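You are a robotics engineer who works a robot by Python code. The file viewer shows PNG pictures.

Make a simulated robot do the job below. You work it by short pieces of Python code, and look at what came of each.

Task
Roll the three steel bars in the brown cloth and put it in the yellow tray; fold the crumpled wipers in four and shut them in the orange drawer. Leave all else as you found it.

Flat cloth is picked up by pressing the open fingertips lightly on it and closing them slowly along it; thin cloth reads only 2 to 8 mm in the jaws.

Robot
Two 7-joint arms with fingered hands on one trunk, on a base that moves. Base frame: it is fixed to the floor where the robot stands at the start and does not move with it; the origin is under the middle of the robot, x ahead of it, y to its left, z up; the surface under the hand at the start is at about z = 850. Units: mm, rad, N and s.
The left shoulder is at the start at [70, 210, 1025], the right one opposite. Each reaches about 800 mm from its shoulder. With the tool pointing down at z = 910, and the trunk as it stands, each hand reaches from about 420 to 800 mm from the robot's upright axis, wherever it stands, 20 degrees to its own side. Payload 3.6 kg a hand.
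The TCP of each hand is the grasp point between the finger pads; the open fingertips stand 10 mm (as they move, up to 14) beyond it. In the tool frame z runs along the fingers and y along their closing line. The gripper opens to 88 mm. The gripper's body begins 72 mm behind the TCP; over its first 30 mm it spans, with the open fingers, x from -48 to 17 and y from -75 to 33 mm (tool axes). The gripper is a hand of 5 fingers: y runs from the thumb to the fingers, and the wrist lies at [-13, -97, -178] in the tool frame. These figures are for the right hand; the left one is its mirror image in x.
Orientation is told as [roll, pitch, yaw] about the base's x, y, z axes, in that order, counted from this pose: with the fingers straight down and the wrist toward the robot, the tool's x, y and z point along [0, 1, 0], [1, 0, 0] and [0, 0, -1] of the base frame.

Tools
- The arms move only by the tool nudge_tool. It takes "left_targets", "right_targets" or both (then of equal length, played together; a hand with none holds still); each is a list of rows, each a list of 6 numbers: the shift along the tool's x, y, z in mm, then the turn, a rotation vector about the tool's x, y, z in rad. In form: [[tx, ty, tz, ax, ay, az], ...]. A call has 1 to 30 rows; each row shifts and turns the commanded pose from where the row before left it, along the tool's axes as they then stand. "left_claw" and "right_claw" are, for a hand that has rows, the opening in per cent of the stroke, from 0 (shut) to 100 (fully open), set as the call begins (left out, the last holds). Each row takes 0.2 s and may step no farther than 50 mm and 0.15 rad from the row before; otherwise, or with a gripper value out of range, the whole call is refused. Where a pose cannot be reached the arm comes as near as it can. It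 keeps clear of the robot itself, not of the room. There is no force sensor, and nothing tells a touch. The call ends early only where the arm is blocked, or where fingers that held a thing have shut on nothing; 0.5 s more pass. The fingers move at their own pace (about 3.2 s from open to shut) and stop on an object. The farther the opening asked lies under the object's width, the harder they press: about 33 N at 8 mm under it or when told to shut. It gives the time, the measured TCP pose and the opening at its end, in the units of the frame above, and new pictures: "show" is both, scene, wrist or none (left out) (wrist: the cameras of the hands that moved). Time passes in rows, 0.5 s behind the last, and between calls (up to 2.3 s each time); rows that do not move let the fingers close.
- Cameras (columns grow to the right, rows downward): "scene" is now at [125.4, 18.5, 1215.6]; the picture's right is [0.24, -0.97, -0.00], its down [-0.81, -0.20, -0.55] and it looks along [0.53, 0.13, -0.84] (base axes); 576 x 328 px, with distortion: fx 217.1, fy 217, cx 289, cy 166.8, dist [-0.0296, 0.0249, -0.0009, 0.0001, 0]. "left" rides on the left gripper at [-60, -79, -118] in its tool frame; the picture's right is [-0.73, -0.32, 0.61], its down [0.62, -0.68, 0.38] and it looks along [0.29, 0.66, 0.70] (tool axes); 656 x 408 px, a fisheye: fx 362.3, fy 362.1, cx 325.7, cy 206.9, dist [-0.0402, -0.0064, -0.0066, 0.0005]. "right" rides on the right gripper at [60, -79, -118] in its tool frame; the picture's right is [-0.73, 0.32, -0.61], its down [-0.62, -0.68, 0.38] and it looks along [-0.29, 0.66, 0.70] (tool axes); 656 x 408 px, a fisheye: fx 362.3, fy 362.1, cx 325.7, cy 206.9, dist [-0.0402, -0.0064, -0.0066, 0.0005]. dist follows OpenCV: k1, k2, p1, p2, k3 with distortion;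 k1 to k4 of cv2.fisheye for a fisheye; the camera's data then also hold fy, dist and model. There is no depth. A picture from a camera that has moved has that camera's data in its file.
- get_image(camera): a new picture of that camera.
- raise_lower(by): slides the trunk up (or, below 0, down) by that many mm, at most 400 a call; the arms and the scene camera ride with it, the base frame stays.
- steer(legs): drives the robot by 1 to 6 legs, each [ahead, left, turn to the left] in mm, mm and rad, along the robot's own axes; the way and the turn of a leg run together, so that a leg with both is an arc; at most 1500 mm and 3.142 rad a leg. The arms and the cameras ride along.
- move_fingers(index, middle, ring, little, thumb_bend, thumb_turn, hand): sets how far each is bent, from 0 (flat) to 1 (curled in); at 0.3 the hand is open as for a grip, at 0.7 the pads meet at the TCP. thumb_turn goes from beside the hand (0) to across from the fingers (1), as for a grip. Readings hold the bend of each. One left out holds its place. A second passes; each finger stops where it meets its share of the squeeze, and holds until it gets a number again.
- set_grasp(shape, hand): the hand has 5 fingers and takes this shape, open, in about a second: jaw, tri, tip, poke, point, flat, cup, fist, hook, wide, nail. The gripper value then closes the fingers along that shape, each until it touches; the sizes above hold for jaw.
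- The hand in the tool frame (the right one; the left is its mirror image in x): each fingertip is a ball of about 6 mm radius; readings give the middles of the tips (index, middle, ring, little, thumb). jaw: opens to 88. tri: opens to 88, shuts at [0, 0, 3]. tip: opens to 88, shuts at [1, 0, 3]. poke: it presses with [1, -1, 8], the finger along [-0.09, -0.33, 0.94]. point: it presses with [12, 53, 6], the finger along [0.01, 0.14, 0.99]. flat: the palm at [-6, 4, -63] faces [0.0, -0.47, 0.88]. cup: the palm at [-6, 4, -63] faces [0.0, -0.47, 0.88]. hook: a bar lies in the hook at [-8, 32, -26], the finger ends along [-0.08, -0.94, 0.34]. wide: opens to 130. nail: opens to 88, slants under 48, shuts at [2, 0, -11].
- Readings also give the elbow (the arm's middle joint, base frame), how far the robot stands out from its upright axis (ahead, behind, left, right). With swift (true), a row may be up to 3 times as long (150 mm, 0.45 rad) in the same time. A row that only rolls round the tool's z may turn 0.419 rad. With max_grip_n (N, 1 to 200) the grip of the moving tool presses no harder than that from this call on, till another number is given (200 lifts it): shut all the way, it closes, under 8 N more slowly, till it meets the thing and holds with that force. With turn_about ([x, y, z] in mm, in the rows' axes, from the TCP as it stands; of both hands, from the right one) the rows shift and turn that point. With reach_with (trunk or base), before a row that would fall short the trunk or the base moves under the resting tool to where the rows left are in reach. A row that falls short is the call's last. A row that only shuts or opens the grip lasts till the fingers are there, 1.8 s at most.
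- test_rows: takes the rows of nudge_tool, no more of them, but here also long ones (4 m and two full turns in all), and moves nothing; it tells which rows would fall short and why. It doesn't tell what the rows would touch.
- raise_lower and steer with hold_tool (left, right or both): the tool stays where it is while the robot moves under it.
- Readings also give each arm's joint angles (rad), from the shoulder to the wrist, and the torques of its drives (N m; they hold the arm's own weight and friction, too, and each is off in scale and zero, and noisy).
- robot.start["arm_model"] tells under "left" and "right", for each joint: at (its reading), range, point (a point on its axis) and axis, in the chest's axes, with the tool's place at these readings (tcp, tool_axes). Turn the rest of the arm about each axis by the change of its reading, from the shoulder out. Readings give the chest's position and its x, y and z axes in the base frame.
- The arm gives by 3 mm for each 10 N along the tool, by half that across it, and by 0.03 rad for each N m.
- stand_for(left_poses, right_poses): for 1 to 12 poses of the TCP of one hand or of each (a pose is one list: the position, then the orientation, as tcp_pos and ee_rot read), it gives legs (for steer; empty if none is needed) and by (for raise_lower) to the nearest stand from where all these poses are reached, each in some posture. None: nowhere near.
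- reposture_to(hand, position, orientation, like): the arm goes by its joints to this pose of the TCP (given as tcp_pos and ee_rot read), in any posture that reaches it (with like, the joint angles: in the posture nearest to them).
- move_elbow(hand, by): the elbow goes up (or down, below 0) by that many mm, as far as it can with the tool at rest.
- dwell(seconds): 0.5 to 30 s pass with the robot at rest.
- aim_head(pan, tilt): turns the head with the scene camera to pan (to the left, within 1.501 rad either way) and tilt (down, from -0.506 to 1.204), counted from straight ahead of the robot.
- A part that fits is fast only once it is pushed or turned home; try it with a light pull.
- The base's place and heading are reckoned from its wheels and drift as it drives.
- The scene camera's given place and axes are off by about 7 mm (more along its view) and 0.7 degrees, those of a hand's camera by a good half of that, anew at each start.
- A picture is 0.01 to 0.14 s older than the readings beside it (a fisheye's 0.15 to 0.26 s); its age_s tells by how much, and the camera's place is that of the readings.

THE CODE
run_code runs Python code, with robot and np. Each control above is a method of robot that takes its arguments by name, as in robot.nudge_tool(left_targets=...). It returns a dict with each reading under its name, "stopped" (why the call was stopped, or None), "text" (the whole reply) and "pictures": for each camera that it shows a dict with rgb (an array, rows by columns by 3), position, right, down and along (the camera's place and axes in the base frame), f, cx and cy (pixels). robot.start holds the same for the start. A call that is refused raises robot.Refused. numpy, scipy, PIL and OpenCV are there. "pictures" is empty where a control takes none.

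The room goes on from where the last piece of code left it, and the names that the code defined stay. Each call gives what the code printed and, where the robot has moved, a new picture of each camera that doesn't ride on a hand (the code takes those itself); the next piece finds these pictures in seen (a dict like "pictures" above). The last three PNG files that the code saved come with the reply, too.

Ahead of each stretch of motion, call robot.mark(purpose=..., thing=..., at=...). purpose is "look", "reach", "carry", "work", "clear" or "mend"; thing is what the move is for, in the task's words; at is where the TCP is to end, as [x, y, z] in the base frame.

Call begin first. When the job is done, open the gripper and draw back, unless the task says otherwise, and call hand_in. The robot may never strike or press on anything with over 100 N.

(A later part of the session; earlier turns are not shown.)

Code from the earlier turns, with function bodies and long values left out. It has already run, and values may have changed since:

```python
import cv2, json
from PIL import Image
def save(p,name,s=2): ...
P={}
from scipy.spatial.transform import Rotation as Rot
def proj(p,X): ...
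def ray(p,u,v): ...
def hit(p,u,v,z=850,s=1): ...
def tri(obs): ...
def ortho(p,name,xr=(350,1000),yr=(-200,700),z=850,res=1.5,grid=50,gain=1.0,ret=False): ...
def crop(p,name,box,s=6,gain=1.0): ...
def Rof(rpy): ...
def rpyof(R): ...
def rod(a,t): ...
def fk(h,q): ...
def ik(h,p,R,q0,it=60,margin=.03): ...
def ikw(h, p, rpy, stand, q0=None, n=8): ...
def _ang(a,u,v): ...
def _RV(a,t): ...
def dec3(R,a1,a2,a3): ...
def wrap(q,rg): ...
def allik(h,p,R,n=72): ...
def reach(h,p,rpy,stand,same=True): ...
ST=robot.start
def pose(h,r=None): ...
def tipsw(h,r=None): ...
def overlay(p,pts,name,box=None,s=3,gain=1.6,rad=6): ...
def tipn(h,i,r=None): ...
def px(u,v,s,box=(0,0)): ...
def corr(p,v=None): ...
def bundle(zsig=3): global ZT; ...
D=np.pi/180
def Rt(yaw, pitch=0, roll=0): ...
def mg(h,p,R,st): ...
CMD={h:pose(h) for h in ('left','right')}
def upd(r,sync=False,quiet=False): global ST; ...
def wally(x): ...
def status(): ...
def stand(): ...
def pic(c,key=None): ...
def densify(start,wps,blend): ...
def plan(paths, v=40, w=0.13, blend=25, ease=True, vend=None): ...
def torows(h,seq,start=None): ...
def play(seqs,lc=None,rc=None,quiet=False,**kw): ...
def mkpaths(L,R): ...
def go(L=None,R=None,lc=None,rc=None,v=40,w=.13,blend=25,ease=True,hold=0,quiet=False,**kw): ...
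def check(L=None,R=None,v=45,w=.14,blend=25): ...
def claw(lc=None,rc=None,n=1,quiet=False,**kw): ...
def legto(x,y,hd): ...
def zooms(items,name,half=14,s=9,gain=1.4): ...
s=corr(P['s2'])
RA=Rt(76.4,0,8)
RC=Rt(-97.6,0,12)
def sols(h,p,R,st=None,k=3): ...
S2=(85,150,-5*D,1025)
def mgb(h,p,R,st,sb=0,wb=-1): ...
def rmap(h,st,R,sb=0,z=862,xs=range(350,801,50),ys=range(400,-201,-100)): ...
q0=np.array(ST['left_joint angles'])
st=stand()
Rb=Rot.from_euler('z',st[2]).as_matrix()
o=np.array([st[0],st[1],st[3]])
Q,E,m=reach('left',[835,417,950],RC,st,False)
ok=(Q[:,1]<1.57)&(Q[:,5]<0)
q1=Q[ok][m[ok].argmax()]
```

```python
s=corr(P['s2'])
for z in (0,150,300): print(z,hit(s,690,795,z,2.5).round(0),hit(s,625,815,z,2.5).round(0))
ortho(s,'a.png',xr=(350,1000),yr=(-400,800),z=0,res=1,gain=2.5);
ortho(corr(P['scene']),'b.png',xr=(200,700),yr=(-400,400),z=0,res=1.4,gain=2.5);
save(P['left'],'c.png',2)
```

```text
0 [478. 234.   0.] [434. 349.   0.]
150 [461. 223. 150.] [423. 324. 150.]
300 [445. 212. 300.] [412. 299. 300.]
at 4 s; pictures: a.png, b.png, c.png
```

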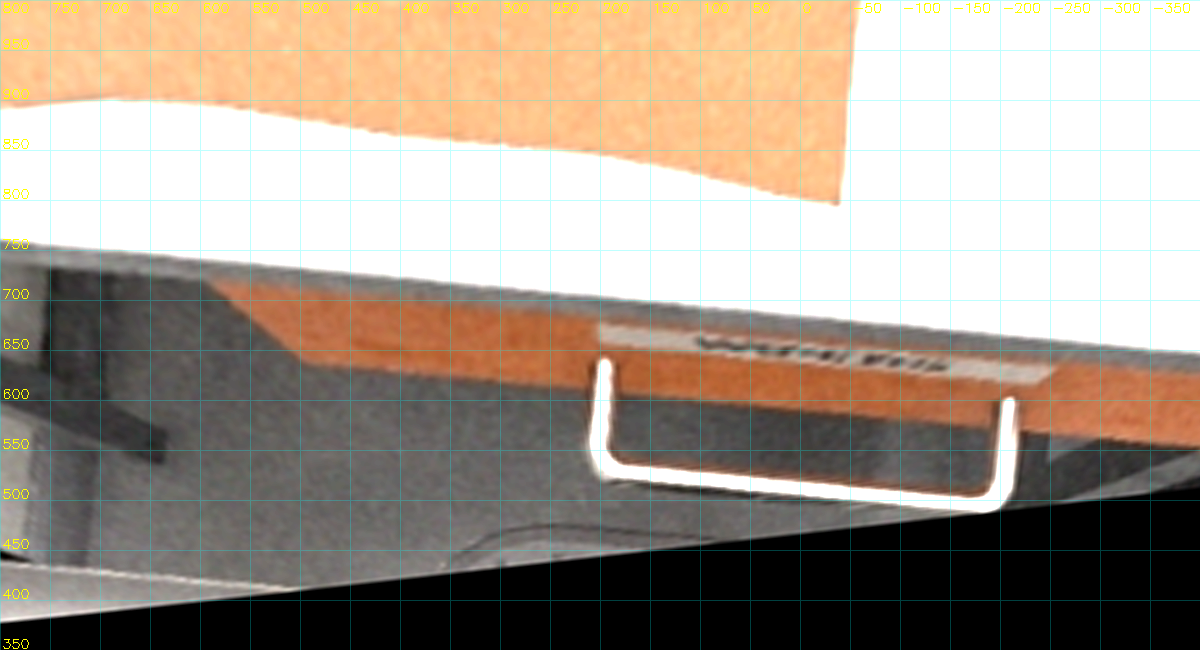

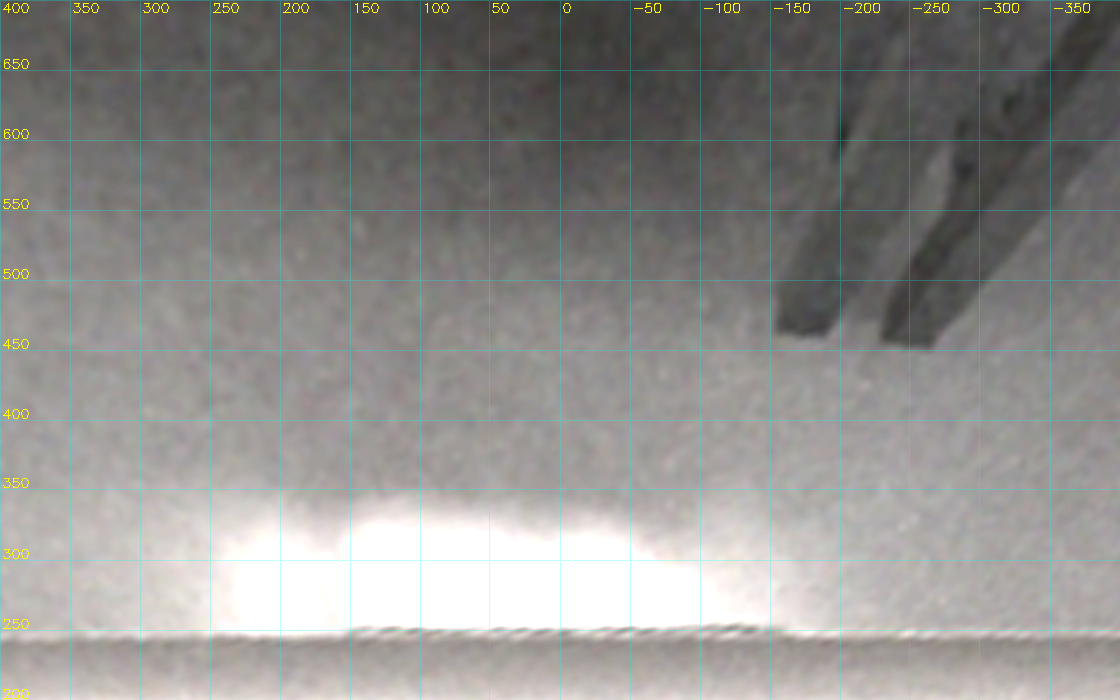

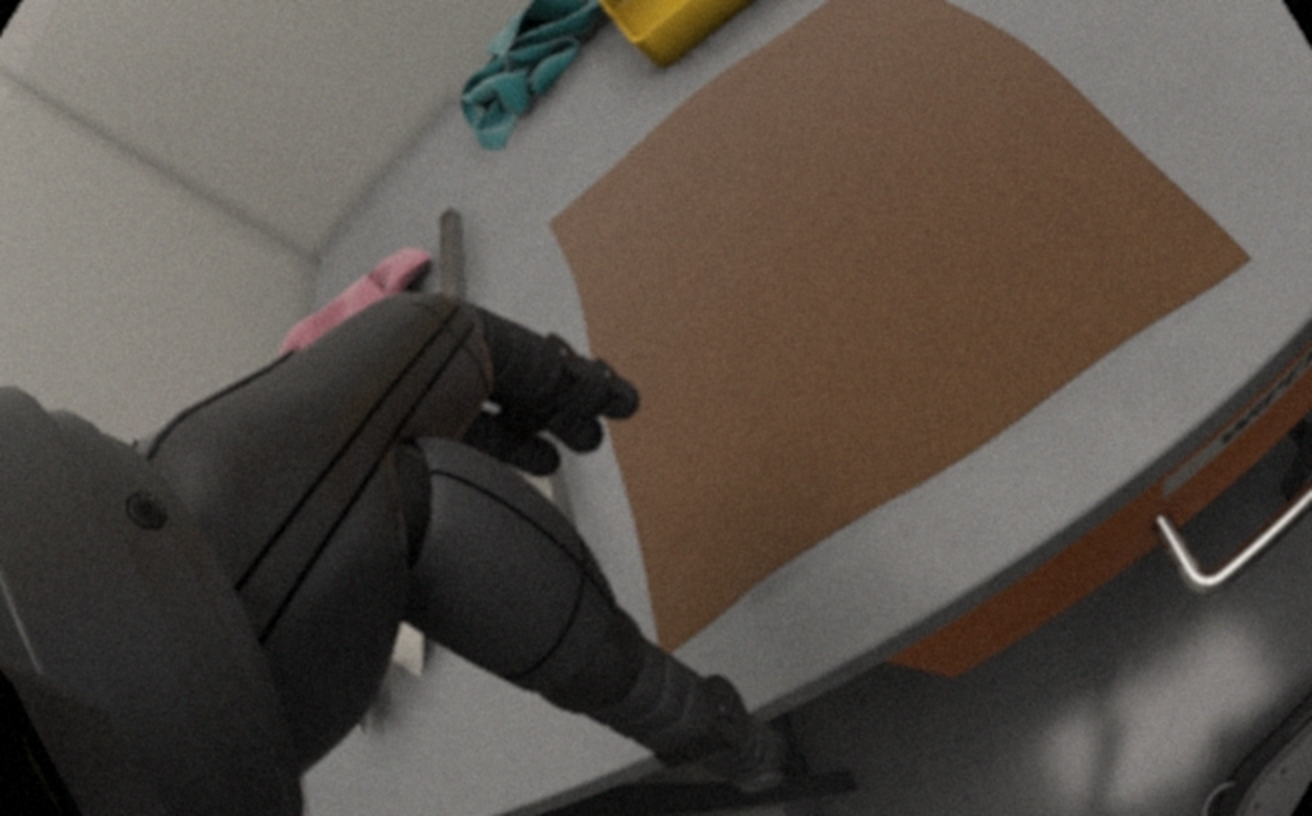

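```python
def best(h,p,R,st,sb=0,wb=-1):
    Q,E,m=reach(h,p,R,st,same=False); ok=((Q[:,1]>np.pi/2)==sb)&(np.sign(Q[:,5])==wb)
    return Q[ok][m[ok].argmax()],m[ok].max()
def preview(h,q1,st):
    q0=np.array(ST[h+'_joint angles']); Rb=Rot.from_euler('z',st[2]).as_matrix(); o=np.array([st[0],st[1],st[3]])
    for s_ in np.linspace(0,1,9):
        x,R,pts,_=fk(h,q0+(q1-q0)*s_); print((Rb@x+o).round(0),(Rb@pts[3]+o).round(0),(Rb@pts[5]+o).round(0),(Rb@R[:,2]).round(2))
st=(200,60,-5*D,1125)
q,m=best('left',[800,335,1020],Rt(-60,0,12),st); print(q,m); preview('left',q,st)
q,m=best('right',[705,-151,980],RA,st); print(q,m); preview('right',q,st)
for z in (980,920,864): print(mgb('right',[710,-151,z],RA,st),mgb('left',[845,417,z],RC,(220,145,-5*D,1125)),mgb('left',[845,417,z],Rt(-97.6,0,20),(220,145,-5*D,1125)))
```

```text
[ 2.07176655  1.09821014 -2.0441684   1.526165    2.03875893 -0.92859937
 -0.73960814] 0.4851206320032784
[ 697.  309. 1066.] [ 376.  515. 1278.] [ 601.  330. 1244.] [ 0.  0. -1.]
[ 695.  383. 1069.] [ 335.  541. 1250.] [ 595.  406. 1244.] [ 0.02 -0.04 -1.  ]
[ 690.  428. 1052.] [ 313.  558. 1210.] [ 590.  465. 1224.] [ 0.02 -0.12 -0.99]
[ 694.  439. 1024.] [ 314.  567. 1167.] [ 597.  498. 1192.] [ 0.01 -0.2  -0.98]
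[709. 423. 998.] [ 334.  567. 1134.] [ 619.  504. 1160.] [ 0.   -0.25 -0.97]
[730. 390. 982.] [ 368.  560. 1117.] [ 651.  487. 1141.] [-0.01 -0.25 -0.97]
[754. 355. 980.] [ 406.  547. 1122.] [ 684.  457. 1141.] [ 0.01 -0.18 -0.98]
[777. 333. 992.] [ 439.  530. 1148.] [ 713.  426. 1160.] [ 0.07 -0.06 -1.  ]
[ 800.  335. 1020.] [ 457.  511. 1192.] [ 730.  406. 1197.] [ 0.18  0.1  -0.98]
[ 1.94024466  0.7855547  -2.04974365  1.48251133  2.4719947  -1.08298317
 -0.97637327] 0.33073683399215925
[ 719. -161. 1066.] [ 420. -378. 1252.] [ 621. -165. 1243.] [ 0.  0. -1.]
[ 691.  -69. 1070.] [ 425. -378. 1246.] [ 636. -175. 1235.] [-0.22  0.59 -0.78]
[ 703.  -12. 1132.] [ 430. -377. 1240.] [ 650. -185. 1225.] [-0.17  0.96 -0.23]
[ 761.  -18. 1197.] [ 435. -376. 1233.] [ 664. -195. 1215.] [0.19 0.93 0.31]
[ 835.  -79. 1210.] [ 439. -376. 1227.] [ 677. -206. 1204.] [0.67 0.54 0.51]
[ 878. -156. 1156.] [ 443. -375. 1220.] [ 689. -218. 1193.] [0.97 0.03 0.23]
[ 863. -203. 1062.] [ 447. -375. 1213.] [ 700. -230. 1180.] [ 0.89 -0.3  -0.35]
[ 793. -197.  988.] [ 451. -374. 1205.] [ 710. -242. 1168.] [ 0.45 -0.27 -0.85]
[ 705. -151.  980.] [ 455. -373. 1198.] [ 718. -254. 1154.] [-0.14  0.03 -0.99]
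0.3205746506268068 0.14945085743209496 0.2839429286267956
0.40438045511719656 0.22567201097324396 0.3551625257810658
0.46680383138173065 0.2718680798639994 0.40169447123391766
at 4 s; pictures: none, as the robot has not moved
```

```python
robot.mark(purpose="reach", thing="steel bar on the right", at=[710,-151,925])
upd(robot.steer(legs=[legto(200,60,-5)]),sync=True,quiet=True)
upd(robot.raise_lower(by=100),sync=True)
def repost(h,p,R):
    q,m=best(h,p,R,stand())
    r=robot.reposture_to(hand=h,position=[float(a) for a in p],orientation=[float(a) for a in rpyof(R)],like=[float(a) for a in q])
    upd(r,sync=True); return r
repost('right',[705,-151,980],RA)
robot.mark(purpose="reach", thing="far steel bar", at=[800,335,1020])
repost('left',[800,335,1020],Rt(-60,0,12))
```

```text
L [ 702.5  307.5 1062.1] rpy [ 0.   0.1 -5.1] err [0. 0. 0.] 0.0 gap 87.6 elb [380.0, 513.0, 1277.0] q [-0.26  2.1   0.42  2.12  1.57 -0.94  0.89]
R [ 725.7 -161.9 1061.3] rpy [ 0.   0.1 -4.9] err [0. 0. 0.] 0.0 gap 87.6 elb [425.0, -379.0, 1252.0] q [ 2.21  0.82 -2.    1.92 -1.73  1.17 -2.  ]
base [201.3, 55.8, -0.085] chest z 1124.5 out [600.0, 270.0, 550.0, 490.0] t 7.9
L [ 702.2  307.8 1063. ] rpy [ 0.   0.1 -5. ] err [0. 0. 0.] 0.0 gap 87.6 elb [379.0, 513.0, 1278.0] q [-0.26  2.1   0.42  2.12  1.58 -0.94  0.89]
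R [ 705.4 -150.7  980. ] rpy [ 8.1  0.2 76.4] err [0. 0. 0.] 0.0 gap 87.9 elb [455.0, -381.0, 1189.0] q [ 1.91  0.82 -1.97  1.52  2.4  -1.1  -0.92]
base [201.3, 55.8, -0.085] chest z 1123.7 out [590.0, 270.0, 550.0, 490.0] t 12.8
L [ 799.9  334.5 1019.7] rpy [ 11.8   0.2 -60. ] err [0. 0. 0.] 0.0 gap 87.6 elb [455.0, 512.0, 1194.0] q [ 2.12  1.11 -2.08  1.56  2.04 -0.93 -0.73]
R [ 705.4 -150.6  980.1] rpy [ 8.1  0.2 76.4] err [0. 0. 0.] 0.0 gap 87.9 elb [455.0, -381.0, 1190.0] q [ 1.91  0.82 -1.98  1.52  2.41 -1.1  -0.92]
base [201.3, 55.8, -0.085] chest z 1124.3 out [640.0, 270.0, 540.0, 490.0] t 17.5
at 18 s; pictures: scene
```

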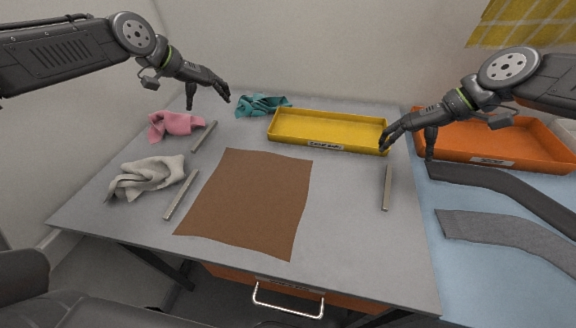

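```python
robot.mark(purpose="reach", thing="steel bar on the right", at=[710,-151,905])
upd(robot.set_grasp(shape='tri',hand='right'),quiet=True)
go(R=[([709,-151,905],RA)],rc=36,v=14)
print(ST['right_fingertips'],ST['right_bend'])
w=pic('right'); save(w,'a.png',2)
im=ortho(w,'b.png',xr=(600,830),yr=(-240,-60),z=862,res=4,grid=10,gain=1.3)
```

```text
L [ 800.2  334.7 1019.8] rpy [ 11.8   0.2 -59.9] err [0.3 0.2 0.1] 0.1 gap 87.6 elb [455.0, 512.0, 1194.0] q [ 2.11  1.11 -2.08  1.56  2.04 -0.93 -0.73]
R [ 708.7 -151.   905.1] rpy [ 8.2  0.2 76.4] err [-0.3  0.   0.1] 0.3 gap 35.2 elb [465.0, -380.0, 1153.0] q [ 1.74  0.81 -1.97  1.5   2.35 -0.99 -1.  ]
base [201.3, 55.8, -0.085] chest z 1124.3 out [640.0, 270.0, 540.0, 490.0] t 20.3
[[7.2, 24.5, 3.0], [-6.4, 23.9, 2.8], [-20.9, -5.8, -46.7], [-30.7, -5.6, -52.2], [0.1, -23.6, 2.9]] [0.54, 0.53, 0.95, 0.96, 0.54, 1.0]
at 20 s; pictures: scene, a.png, b.png
```

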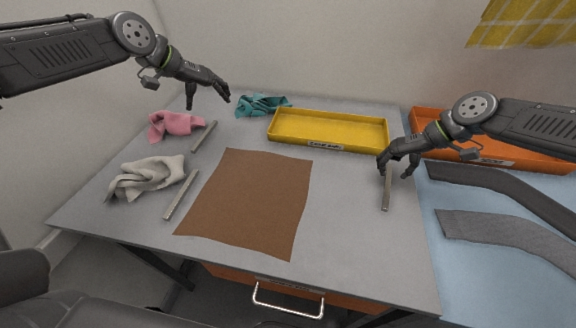

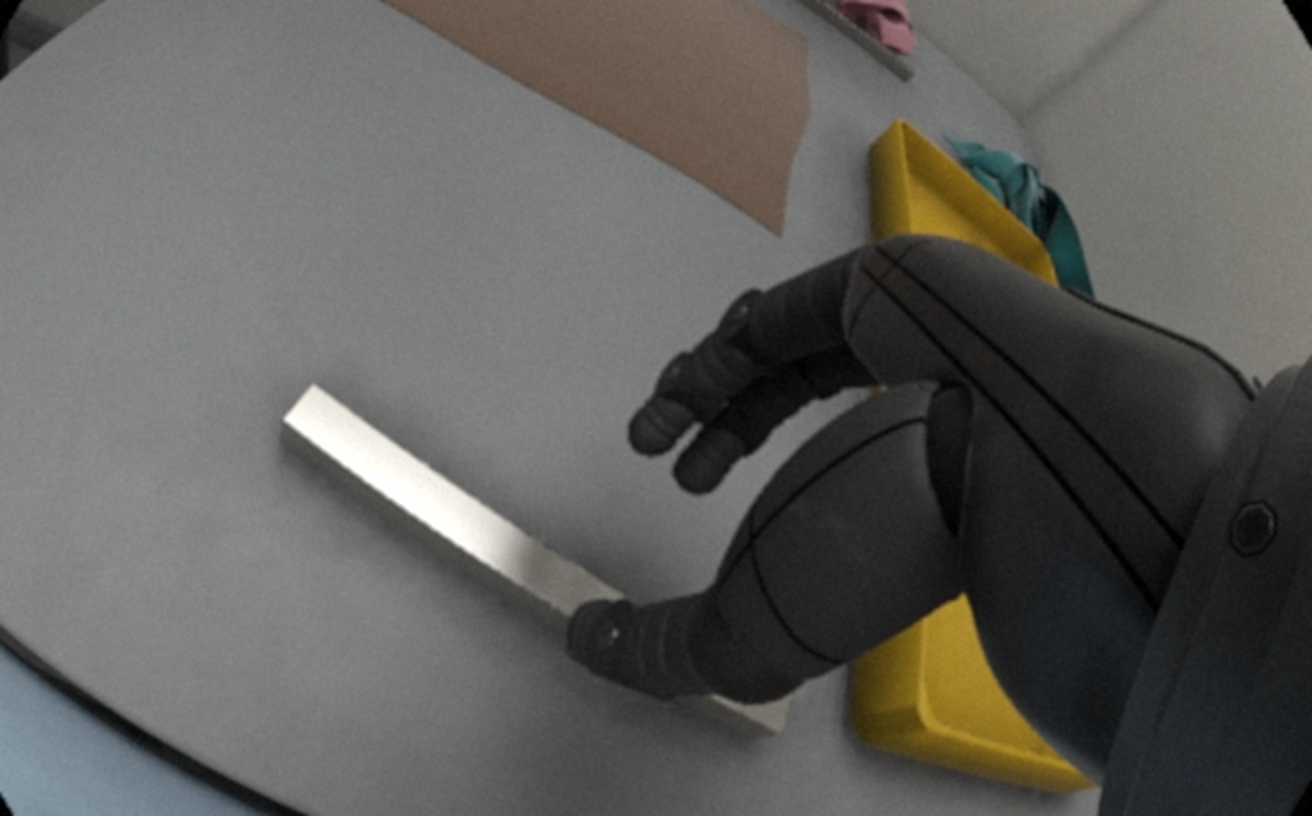

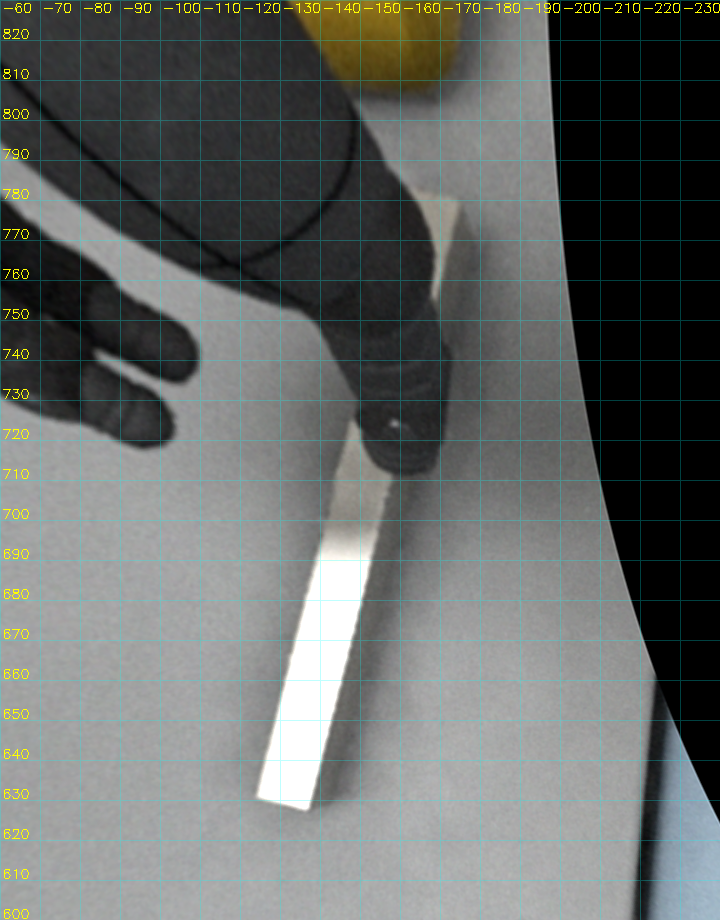

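```python
t0=np.array(ST['right_joint torques'])
go(R=[([706,-149.8,872],RA,20),([706,-149.8,858],RA,6)],blend=0)
print(ST['right_fingertips'],ST['right_bend']); print(tipsw('right').round(1)); print(t0,ST['right_joint torques'])
```

```text
L [ 799.5  335.2 1020.1] rpy [ 11.8   0.1 -59.9] err [-0.4  0.7  0.4] 0.2 gap 87.6 elb [455.0, 512.0, 1194.0] q [ 2.11  1.11 -2.08  1.56  2.04 -0.93 -0.73]
R [ 706.1 -148.9  860.9] rpy [ 7.9 -0.6 76.4] err [0.1 0.9 2.9] 0.6 gap 35.4 elb [469.0, -377.0, 1132.0] q [ 1.65  0.8  -1.98  1.48  2.35 -0.92 -1.06]
base [201.3, 55.8, -0.085] chest z 1124.2 out [640.0, 270.0, 540.0, 480.0] t 21.7
[[7.2, 24.5, 3.0], [-6.4, 23.9, 2.8], [-20.9, -5.8, -46.7], [-30.7, -5.6, -52.2], [0.1, -23.6, 2.9]] [0.54, 0.54, 0.95, 0.96, 0.54, 1.0]
[[ 704.5 -123.3  859.2]
 [ 717.5 -127.   857.5]
 [ 731.  -161.3  904.2]
 [ 741.2 -163.7  908.3]
 [ 700.1 -171.7  857.8]]
[12.9  -1.3   5.86 -1.55  0.24  0.24  0.04] [10.7, -0.58, 4.15, -1.53, -0.22, 0.01, 0.0]
at 22 s; pictures: scene
```

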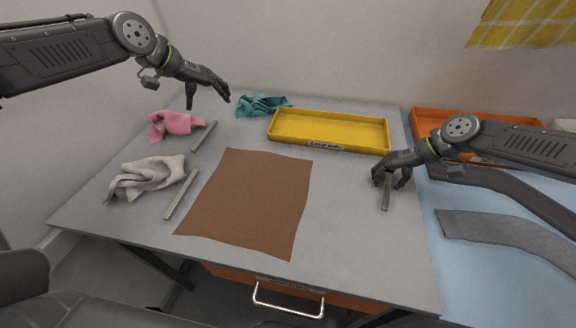

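```python
ZT=851.
go(R=[([706,-149.8,861.5],RA)],rc=0,hold=6)
print(ST['right_fingertips'],ST['right_bend'])
robot.mark(purpose="carry", thing="steel bar on the right", at=[690,-140,940])
go(R=[([706,-149.8,890],RA,15),([690,-135,940],Rt(65,0,8))])
w=pic('right'); save(w,'a.png',1.5)
```

```text
L [ 800.2  334.6 1019.8] rpy [ 11.8   0.2 -60. ] err [0.3 0.1 0.1] 0.0 gap 87.6 elb [455.0, 512.0, 1194.0] q [ 2.11  1.11 -2.08  1.56  2.04 -0.93 -0.73]
R [ 706.4 -150.   861.2] rpy [ 8.  -0.4 76.4] err [ 0.4 -0.2 -0.3] 0.4 gap 6.4 elb [469.0, -378.0, 1132.0] q [ 1.66  0.8  -1.98  1.48  2.35 -0.92 -1.06]
base [201.3, 55.8, -0.085] chest z 1124.1 out [640.0, 270.0, 540.0, 480.0] t 23.7
[[7.1, 8.7, 2.3], [-6.8, 8.5, 2.6], [-21.1, -5.7, -50.3], [-30.9, -5.5, -55.2], [0.4, -11.6, 2.1]] [0.67, 0.68, 0.98, 0.99, 0.65, 1.0]
L [ 800.6  334.5 1019.6] rpy [ 11.8   0.2 -59.9] err [ 0.7  0.  -0.1] 0.1 gap 87.6 elb [455.0, 512.0, 1195.0] q [ 2.11  1.11 -2.08  1.56  2.04 -0.93 -0.73]
R [ 690.3 -135.4  939.7] rpy [ 7.9 -0.2 65.1] err [ 0.3 -0.4 -0.3] 0.3 gap 6.0 elb [441.0, -395.0, 1185.0] q [ 1.92  0.88 -2.08  1.72  2.28 -0.82 -0.68]
base [201.3, 55.8, -0.085] chest z 1124.6 out [640.0, 270.0, 540.0, 510.0] t 25.3
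at 25 s; pictures: scene, a.png
```

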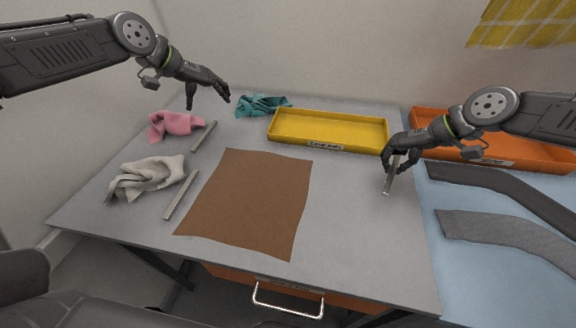

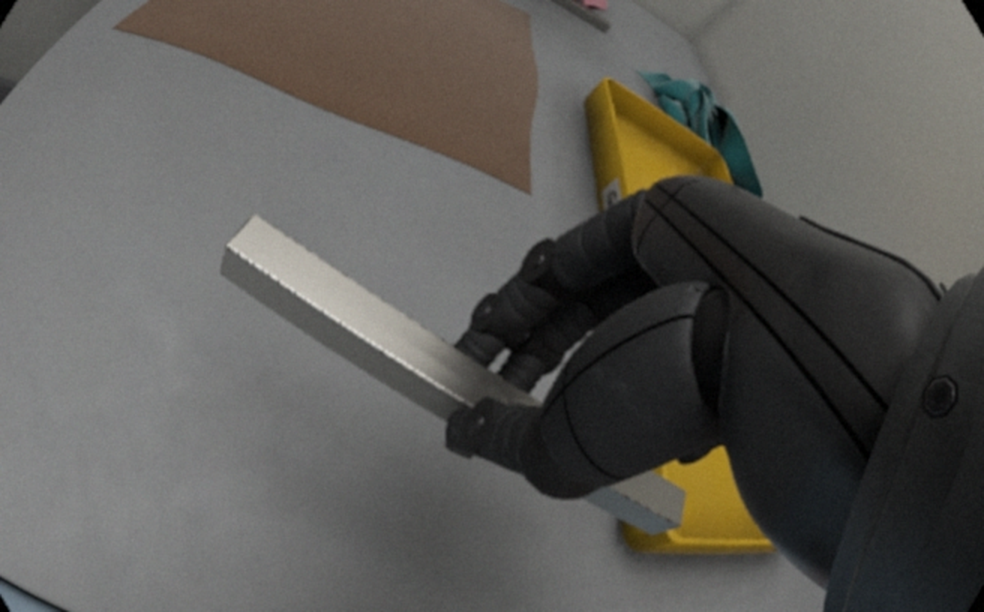

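```python
def drawlines(p,lines,name,s=2,gain=1.4,box=None):
    a=np.clip(p['rgb']*float(gain),0,255).astype(np.uint8); box=box or (0,0,a.shape[1],a.shape[0]); x0,y0,x1,y1=box
    im=np.array(Image.fromarray(a).crop(box).resize((int((x1-x0)*s),int((y1-y0)*s)),Image.BICUBIC))
    for L in lines:
        L=np.array(L,float); X=np.vstack([np.linspace(L[i],L[i+1],8) for i in range(len(L)-1)]); uv=(proj(p,X)-[x0,y0]+.5)*s
        cv2.polylines(im,[uv.astype(np.int32)],False,(255,0,0),1)
    Image.fromarray(im).save(name)
def barlines(c,R,l=160,w=12):
    V=lambda a,b,d:c+R@np.array([a*l/2,b*w/2,d*w/2])
    return [[V(-1,-1,-1),V(1,-1,-1),V(1,1,-1),V(-1,1,-1),V(-1,-1,-1)],[V(-1,-1,-1),V(-1,-1,1),V(1,-1,1),V(1,-1,-1)]]
x,R=pose('right'); Rb_=R@RA.T@Rt(76.4); drawlines(w,barlines(x+R@np.array([0,-1.5,4.2]),Rb_),'a.png')
robot.mark(purpose="reach", thing="far steel bar", at=[848,416,905])
upd(robot.steer(legs=[legto(220,140,-5)]),sync=True,quiet=True)
upd(robot.set_grasp(shape='tri',hand='left'),quiet=True)
RC=Rt(-97.6,0,12)
check(L=[([848,416,905],RC),([848,416,861],RC)])
```

```text
every row is in reach
left fingertips at the last pose, as now bent (base frame): [[835.0, 367.0, 858.0], [848.0, 365.0, 860.0], [860.0, 420.0, 907.0], [869.0, 420.0, 915.0], [855.0, 465.0, 861.0]]
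at 28 s; pictures: scene, a.png
```

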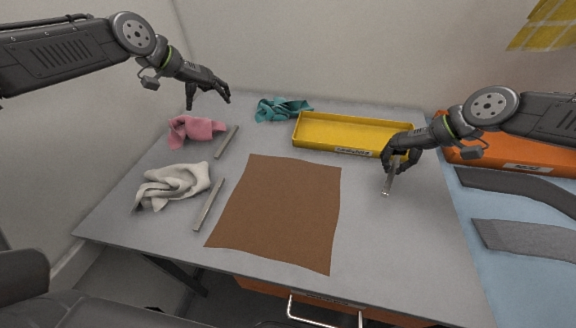

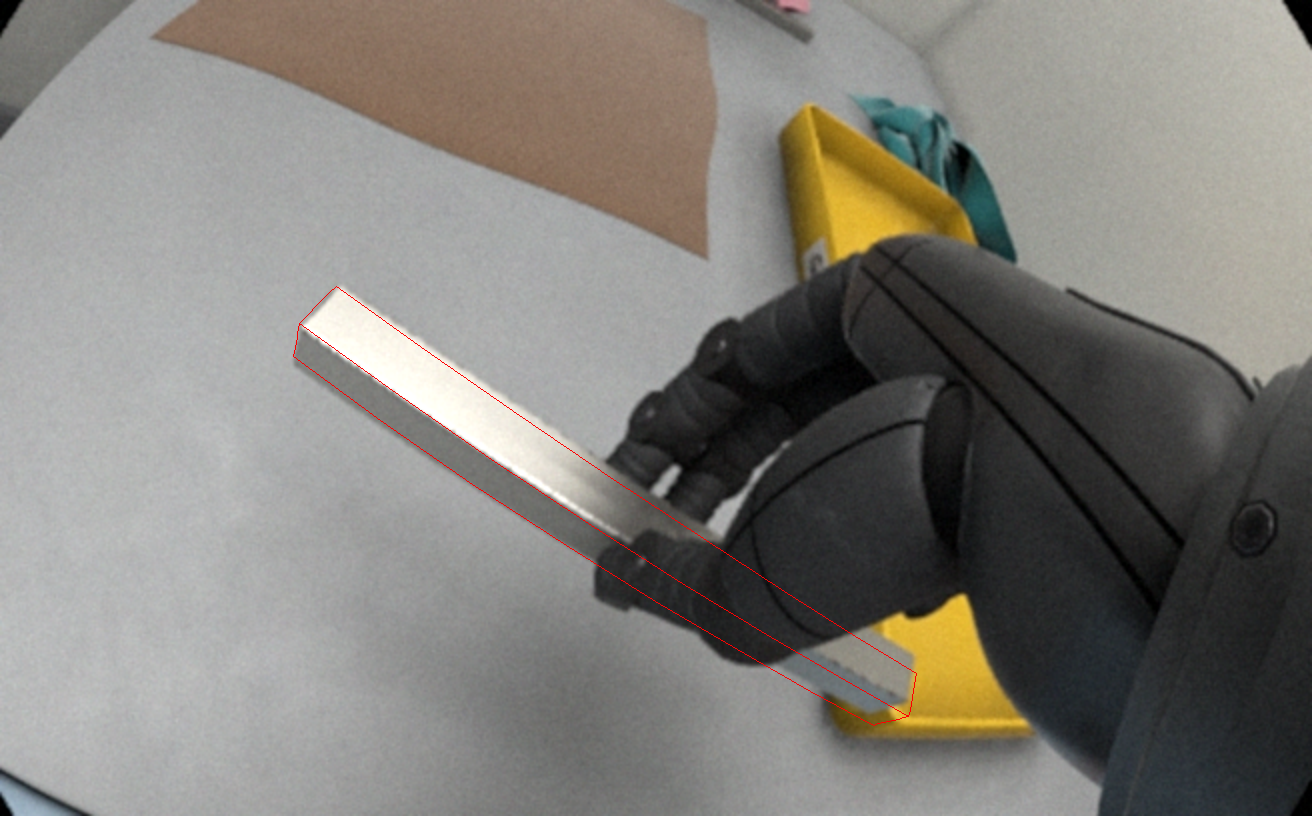

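```python
s=pic('scene','s3'); w0=pic('left','l3')
go(L=[([848,414,905],RC)],lc=36,v=18)
w=pic('left','l4'); save(w,'a.png',2)
im=ortho(w,'b.png',xr=(740,980),yr=(340,520),z=863,res=4,grid=10,gain=1.3)
save(w0,'c.png',2)
```

```text
L [847.6 412.8 905.2] rpy [ 12.    0.  -97.6] err [-0.4 -1.2  0.2] 0.0 gap 36.3 elb [545.0, 543.0, 1134.0] q [ 1.65  0.87 -1.89  1.02  2.43 -1.21 -1.76]
R [708.3 -51.4 939.4] rpy [ 7.9 -0.2 65.1] err [-0.4 -1.8 -0.2] 0.1 gap 6.7 elb [459.0, -310.0, 1185.0] q [ 1.92  0.88 -2.08  1.73  2.28 -0.82 -0.68]
base [220.9, 140.3, -0.086] chest z 1125.1 out [640.0, 270.0, 500.0, 510.0] t 30.6
at 31 s; pictures: scene, a.png, b.png, c.png
```

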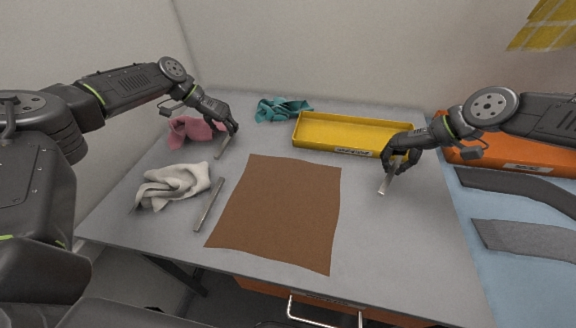

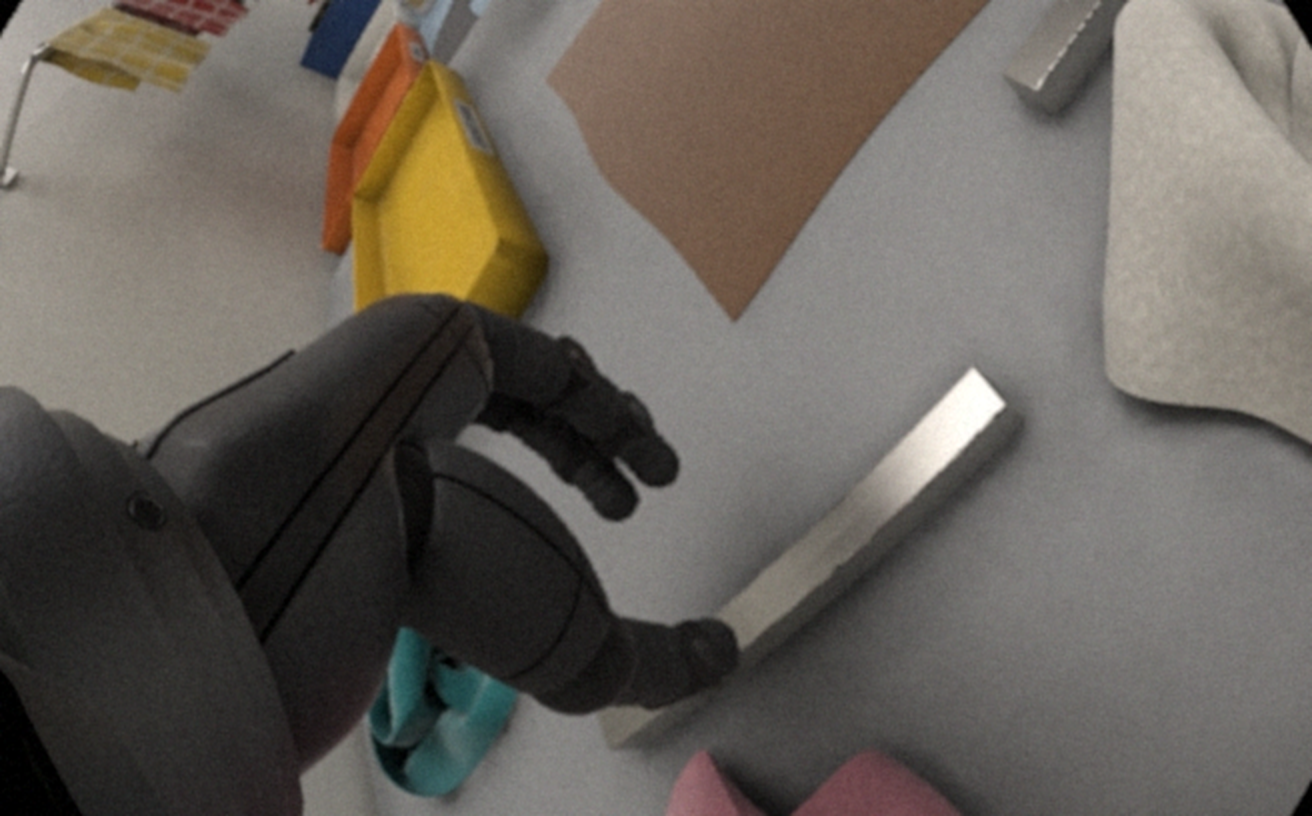

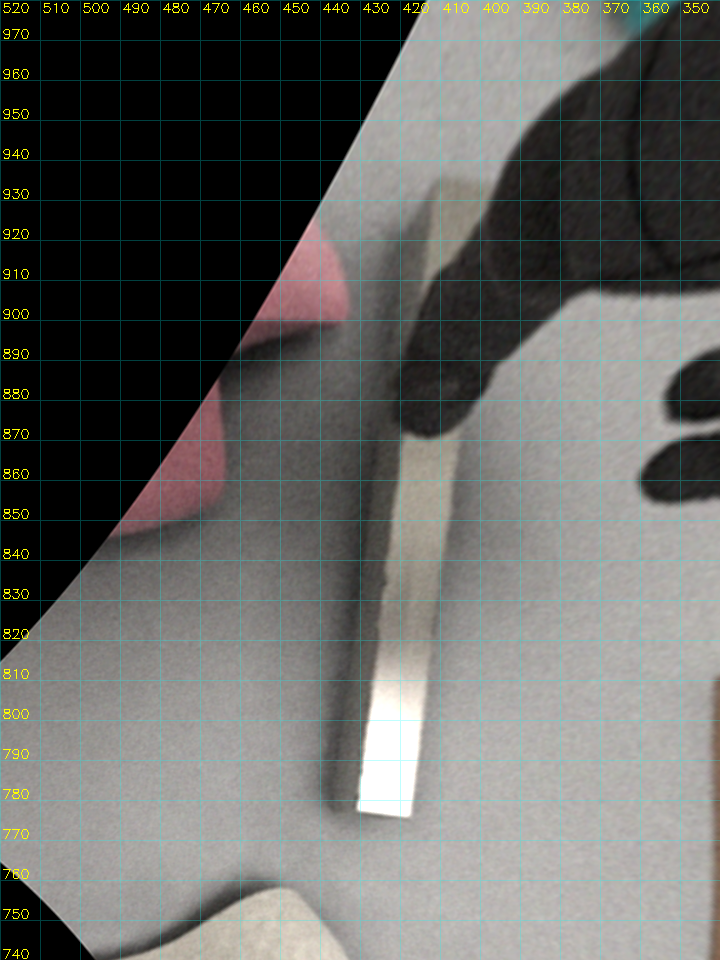

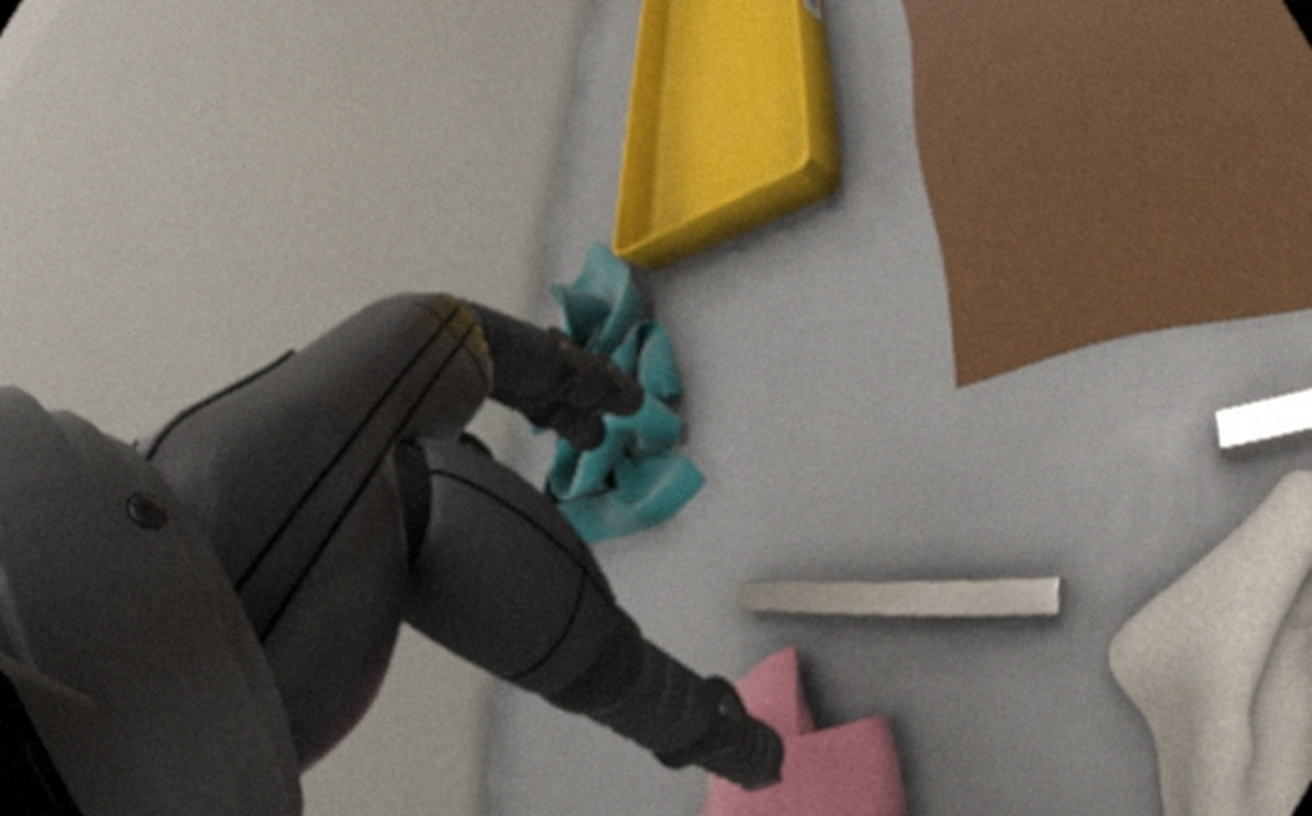

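```python
CMD['left']=(CMD['left'][0]+[0,-1.2,0],CMD['left'][1]); CMD['right']=(CMD['right'][0]+[0,-1.8,0],CMD['right'][1])
RC=Rt(-96.9,0,12)
go(L=[([854.5,414.7,875],RC,20),([854.5,414.7,862],RC,7)],blend=0)
claw(lc=0,quiet=True); print(ST['left_finger_gap'],ST['left_fingertips'],ST['left_tcp_pos'])
robot.mark(purpose="carry", thing="steel bars", at=[730,230,930])
RPL=Rt(-6.5,0,12); RPR=Rt(-6.5,0,8)
check(L=[([850,410,895],RC,15),([790,330,935],Rt(-60,0,12)),([725,225,925],RPL)],R=[(CMD['right'][0],None),([720,-40,940],Rt(40,0,8)),([720,-30,940],Rt(10,0,8))])
```

```text
L [854.4 415.3 862.9] rpy [ 12.   -0.1 -97.1] err [-0.1  0.6  0.9] 0.2 gap 36.3 elb [554.0, 531.0, 1110.0] q [ 1.54  0.82 -1.85  0.92  2.44 -1.18 -1.84]
R [708.3 -51.4 939.5] rpy [ 7.9 -0.2 65.1] err [-0.4  0.  -0.1] 0.1 gap 6.7 elb [459.0, -311.0, 1185.0] q [ 1.92  0.88 -2.08  1.73  2.28 -0.82 -0.68]
base [220.9, 140.3, -0.086] chest z 1125.2 out [650.0, 270.0, 490.0, 510.0] t 31.9
7.6 [[-7.0, 11.5, 3.6], [7.8, 10.4, 1.5], [21.3, -6.2, -52.4], [30.3, -6.9, -55.6], [-3.5, -9.7, 2.3]] [854.5, 415.3, 863.0]
every row is in reach
left fingertips at the last pose, as now bent (base frame): [[735.0, 218.0, 921.0], [736.0, 231.0, 924.0], [720.0, 236.0, 979.0], [720.0, 243.0, 986.0], [715.0, 224.0, 922.0]]
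right fingertips at the last pose, as now bent (base frame): [[727.0, -22.0, 938.0], [730.0, -35.0, 937.0], [721.0, -58.0, 992.0], [721.0, -69.0, 994.0], [709.0, -31.0, 938.0]]
at 34 s; pictures: scene
```

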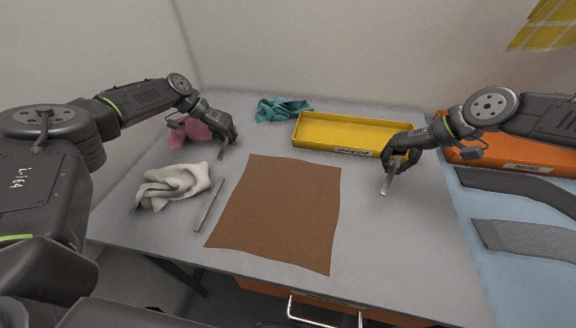

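```python
go(L=[([853,413,895],RC,15),([790,330,935],Rt(-60,0,12)),([745,215,925],RPL)],R=[(CMD['right'][0],None),([720,-30,940],Rt(40,0,8)),([730,-10,940],Rt(5,0,8))],w=.11)
upd(robot.steer(legs=[legto(85,152,-5)]),sync=True)
s=pic('scene','s4'); w=pic('left'); w2=pic('right')
ortho(s,'a.png',xr=(440,900),yr=(-100,500),z=852,res=2,grid=20,gain=1.2)
x,R=pose('left'); drawlines(w,barlines(x+R@np.array([0,0.5,5]),R@RC.T@Rt(-96.9)),'b.png')
ortho(w2,'c.png',xr=(440,900),yr=(-100,500),z=852,res=2,grid=20,gain=1.2);
```

```text
L [744.5 215.3 925.1] rpy [12.1  0.  -6.6] err [-0.5  0.3  0.1] 0.1 gap 7.6 elb [578.0, 466.0, 1213.0] q [ 1.96  0.56 -2.09  2.04  1.03 -1.27  1.51]
R [730.1 -10.5 940.4] rpy [ 8.  -0.2  5.1] err [ 0.1 -0.5  0.4] 0.2 gap 6.7 elb [477.0, -284.0, 1215.0] q [ 2.02  0.75 -2.14  2.05  1.11 -0.83  1.39]
base [220.9, 140.3, -0.086] chest z 1123.8 out [570.0, 270.0, 420.0, 480.0] t 38.6
L [611.3 223.1 924.5] rpy [12.2  0.  -7.1] err [0. 0. 0.] 0.0 gap 7.6 elb [446.0, 475.0, 1213.0] q [ 1.96  0.56 -2.09  2.04  1.03 -1.27  1.51]
R [595.1  -2.2 939.4] rpy [ 8.  -0.1  4.7] err [0. 0. 0.] 0.0 gap 6.2 elb [341.0, -274.0, 1214.0] q [ 2.02  0.75 -2.14  2.05  1.1  -0.83  1.4 ]
base [82.6, 154.8, -0.094] chest z 1123.8 out [570.0, 270.0, 420.0, 480.0] t 40.6
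at 41 s; pictures: scene, a.png, b.png, c.png
```

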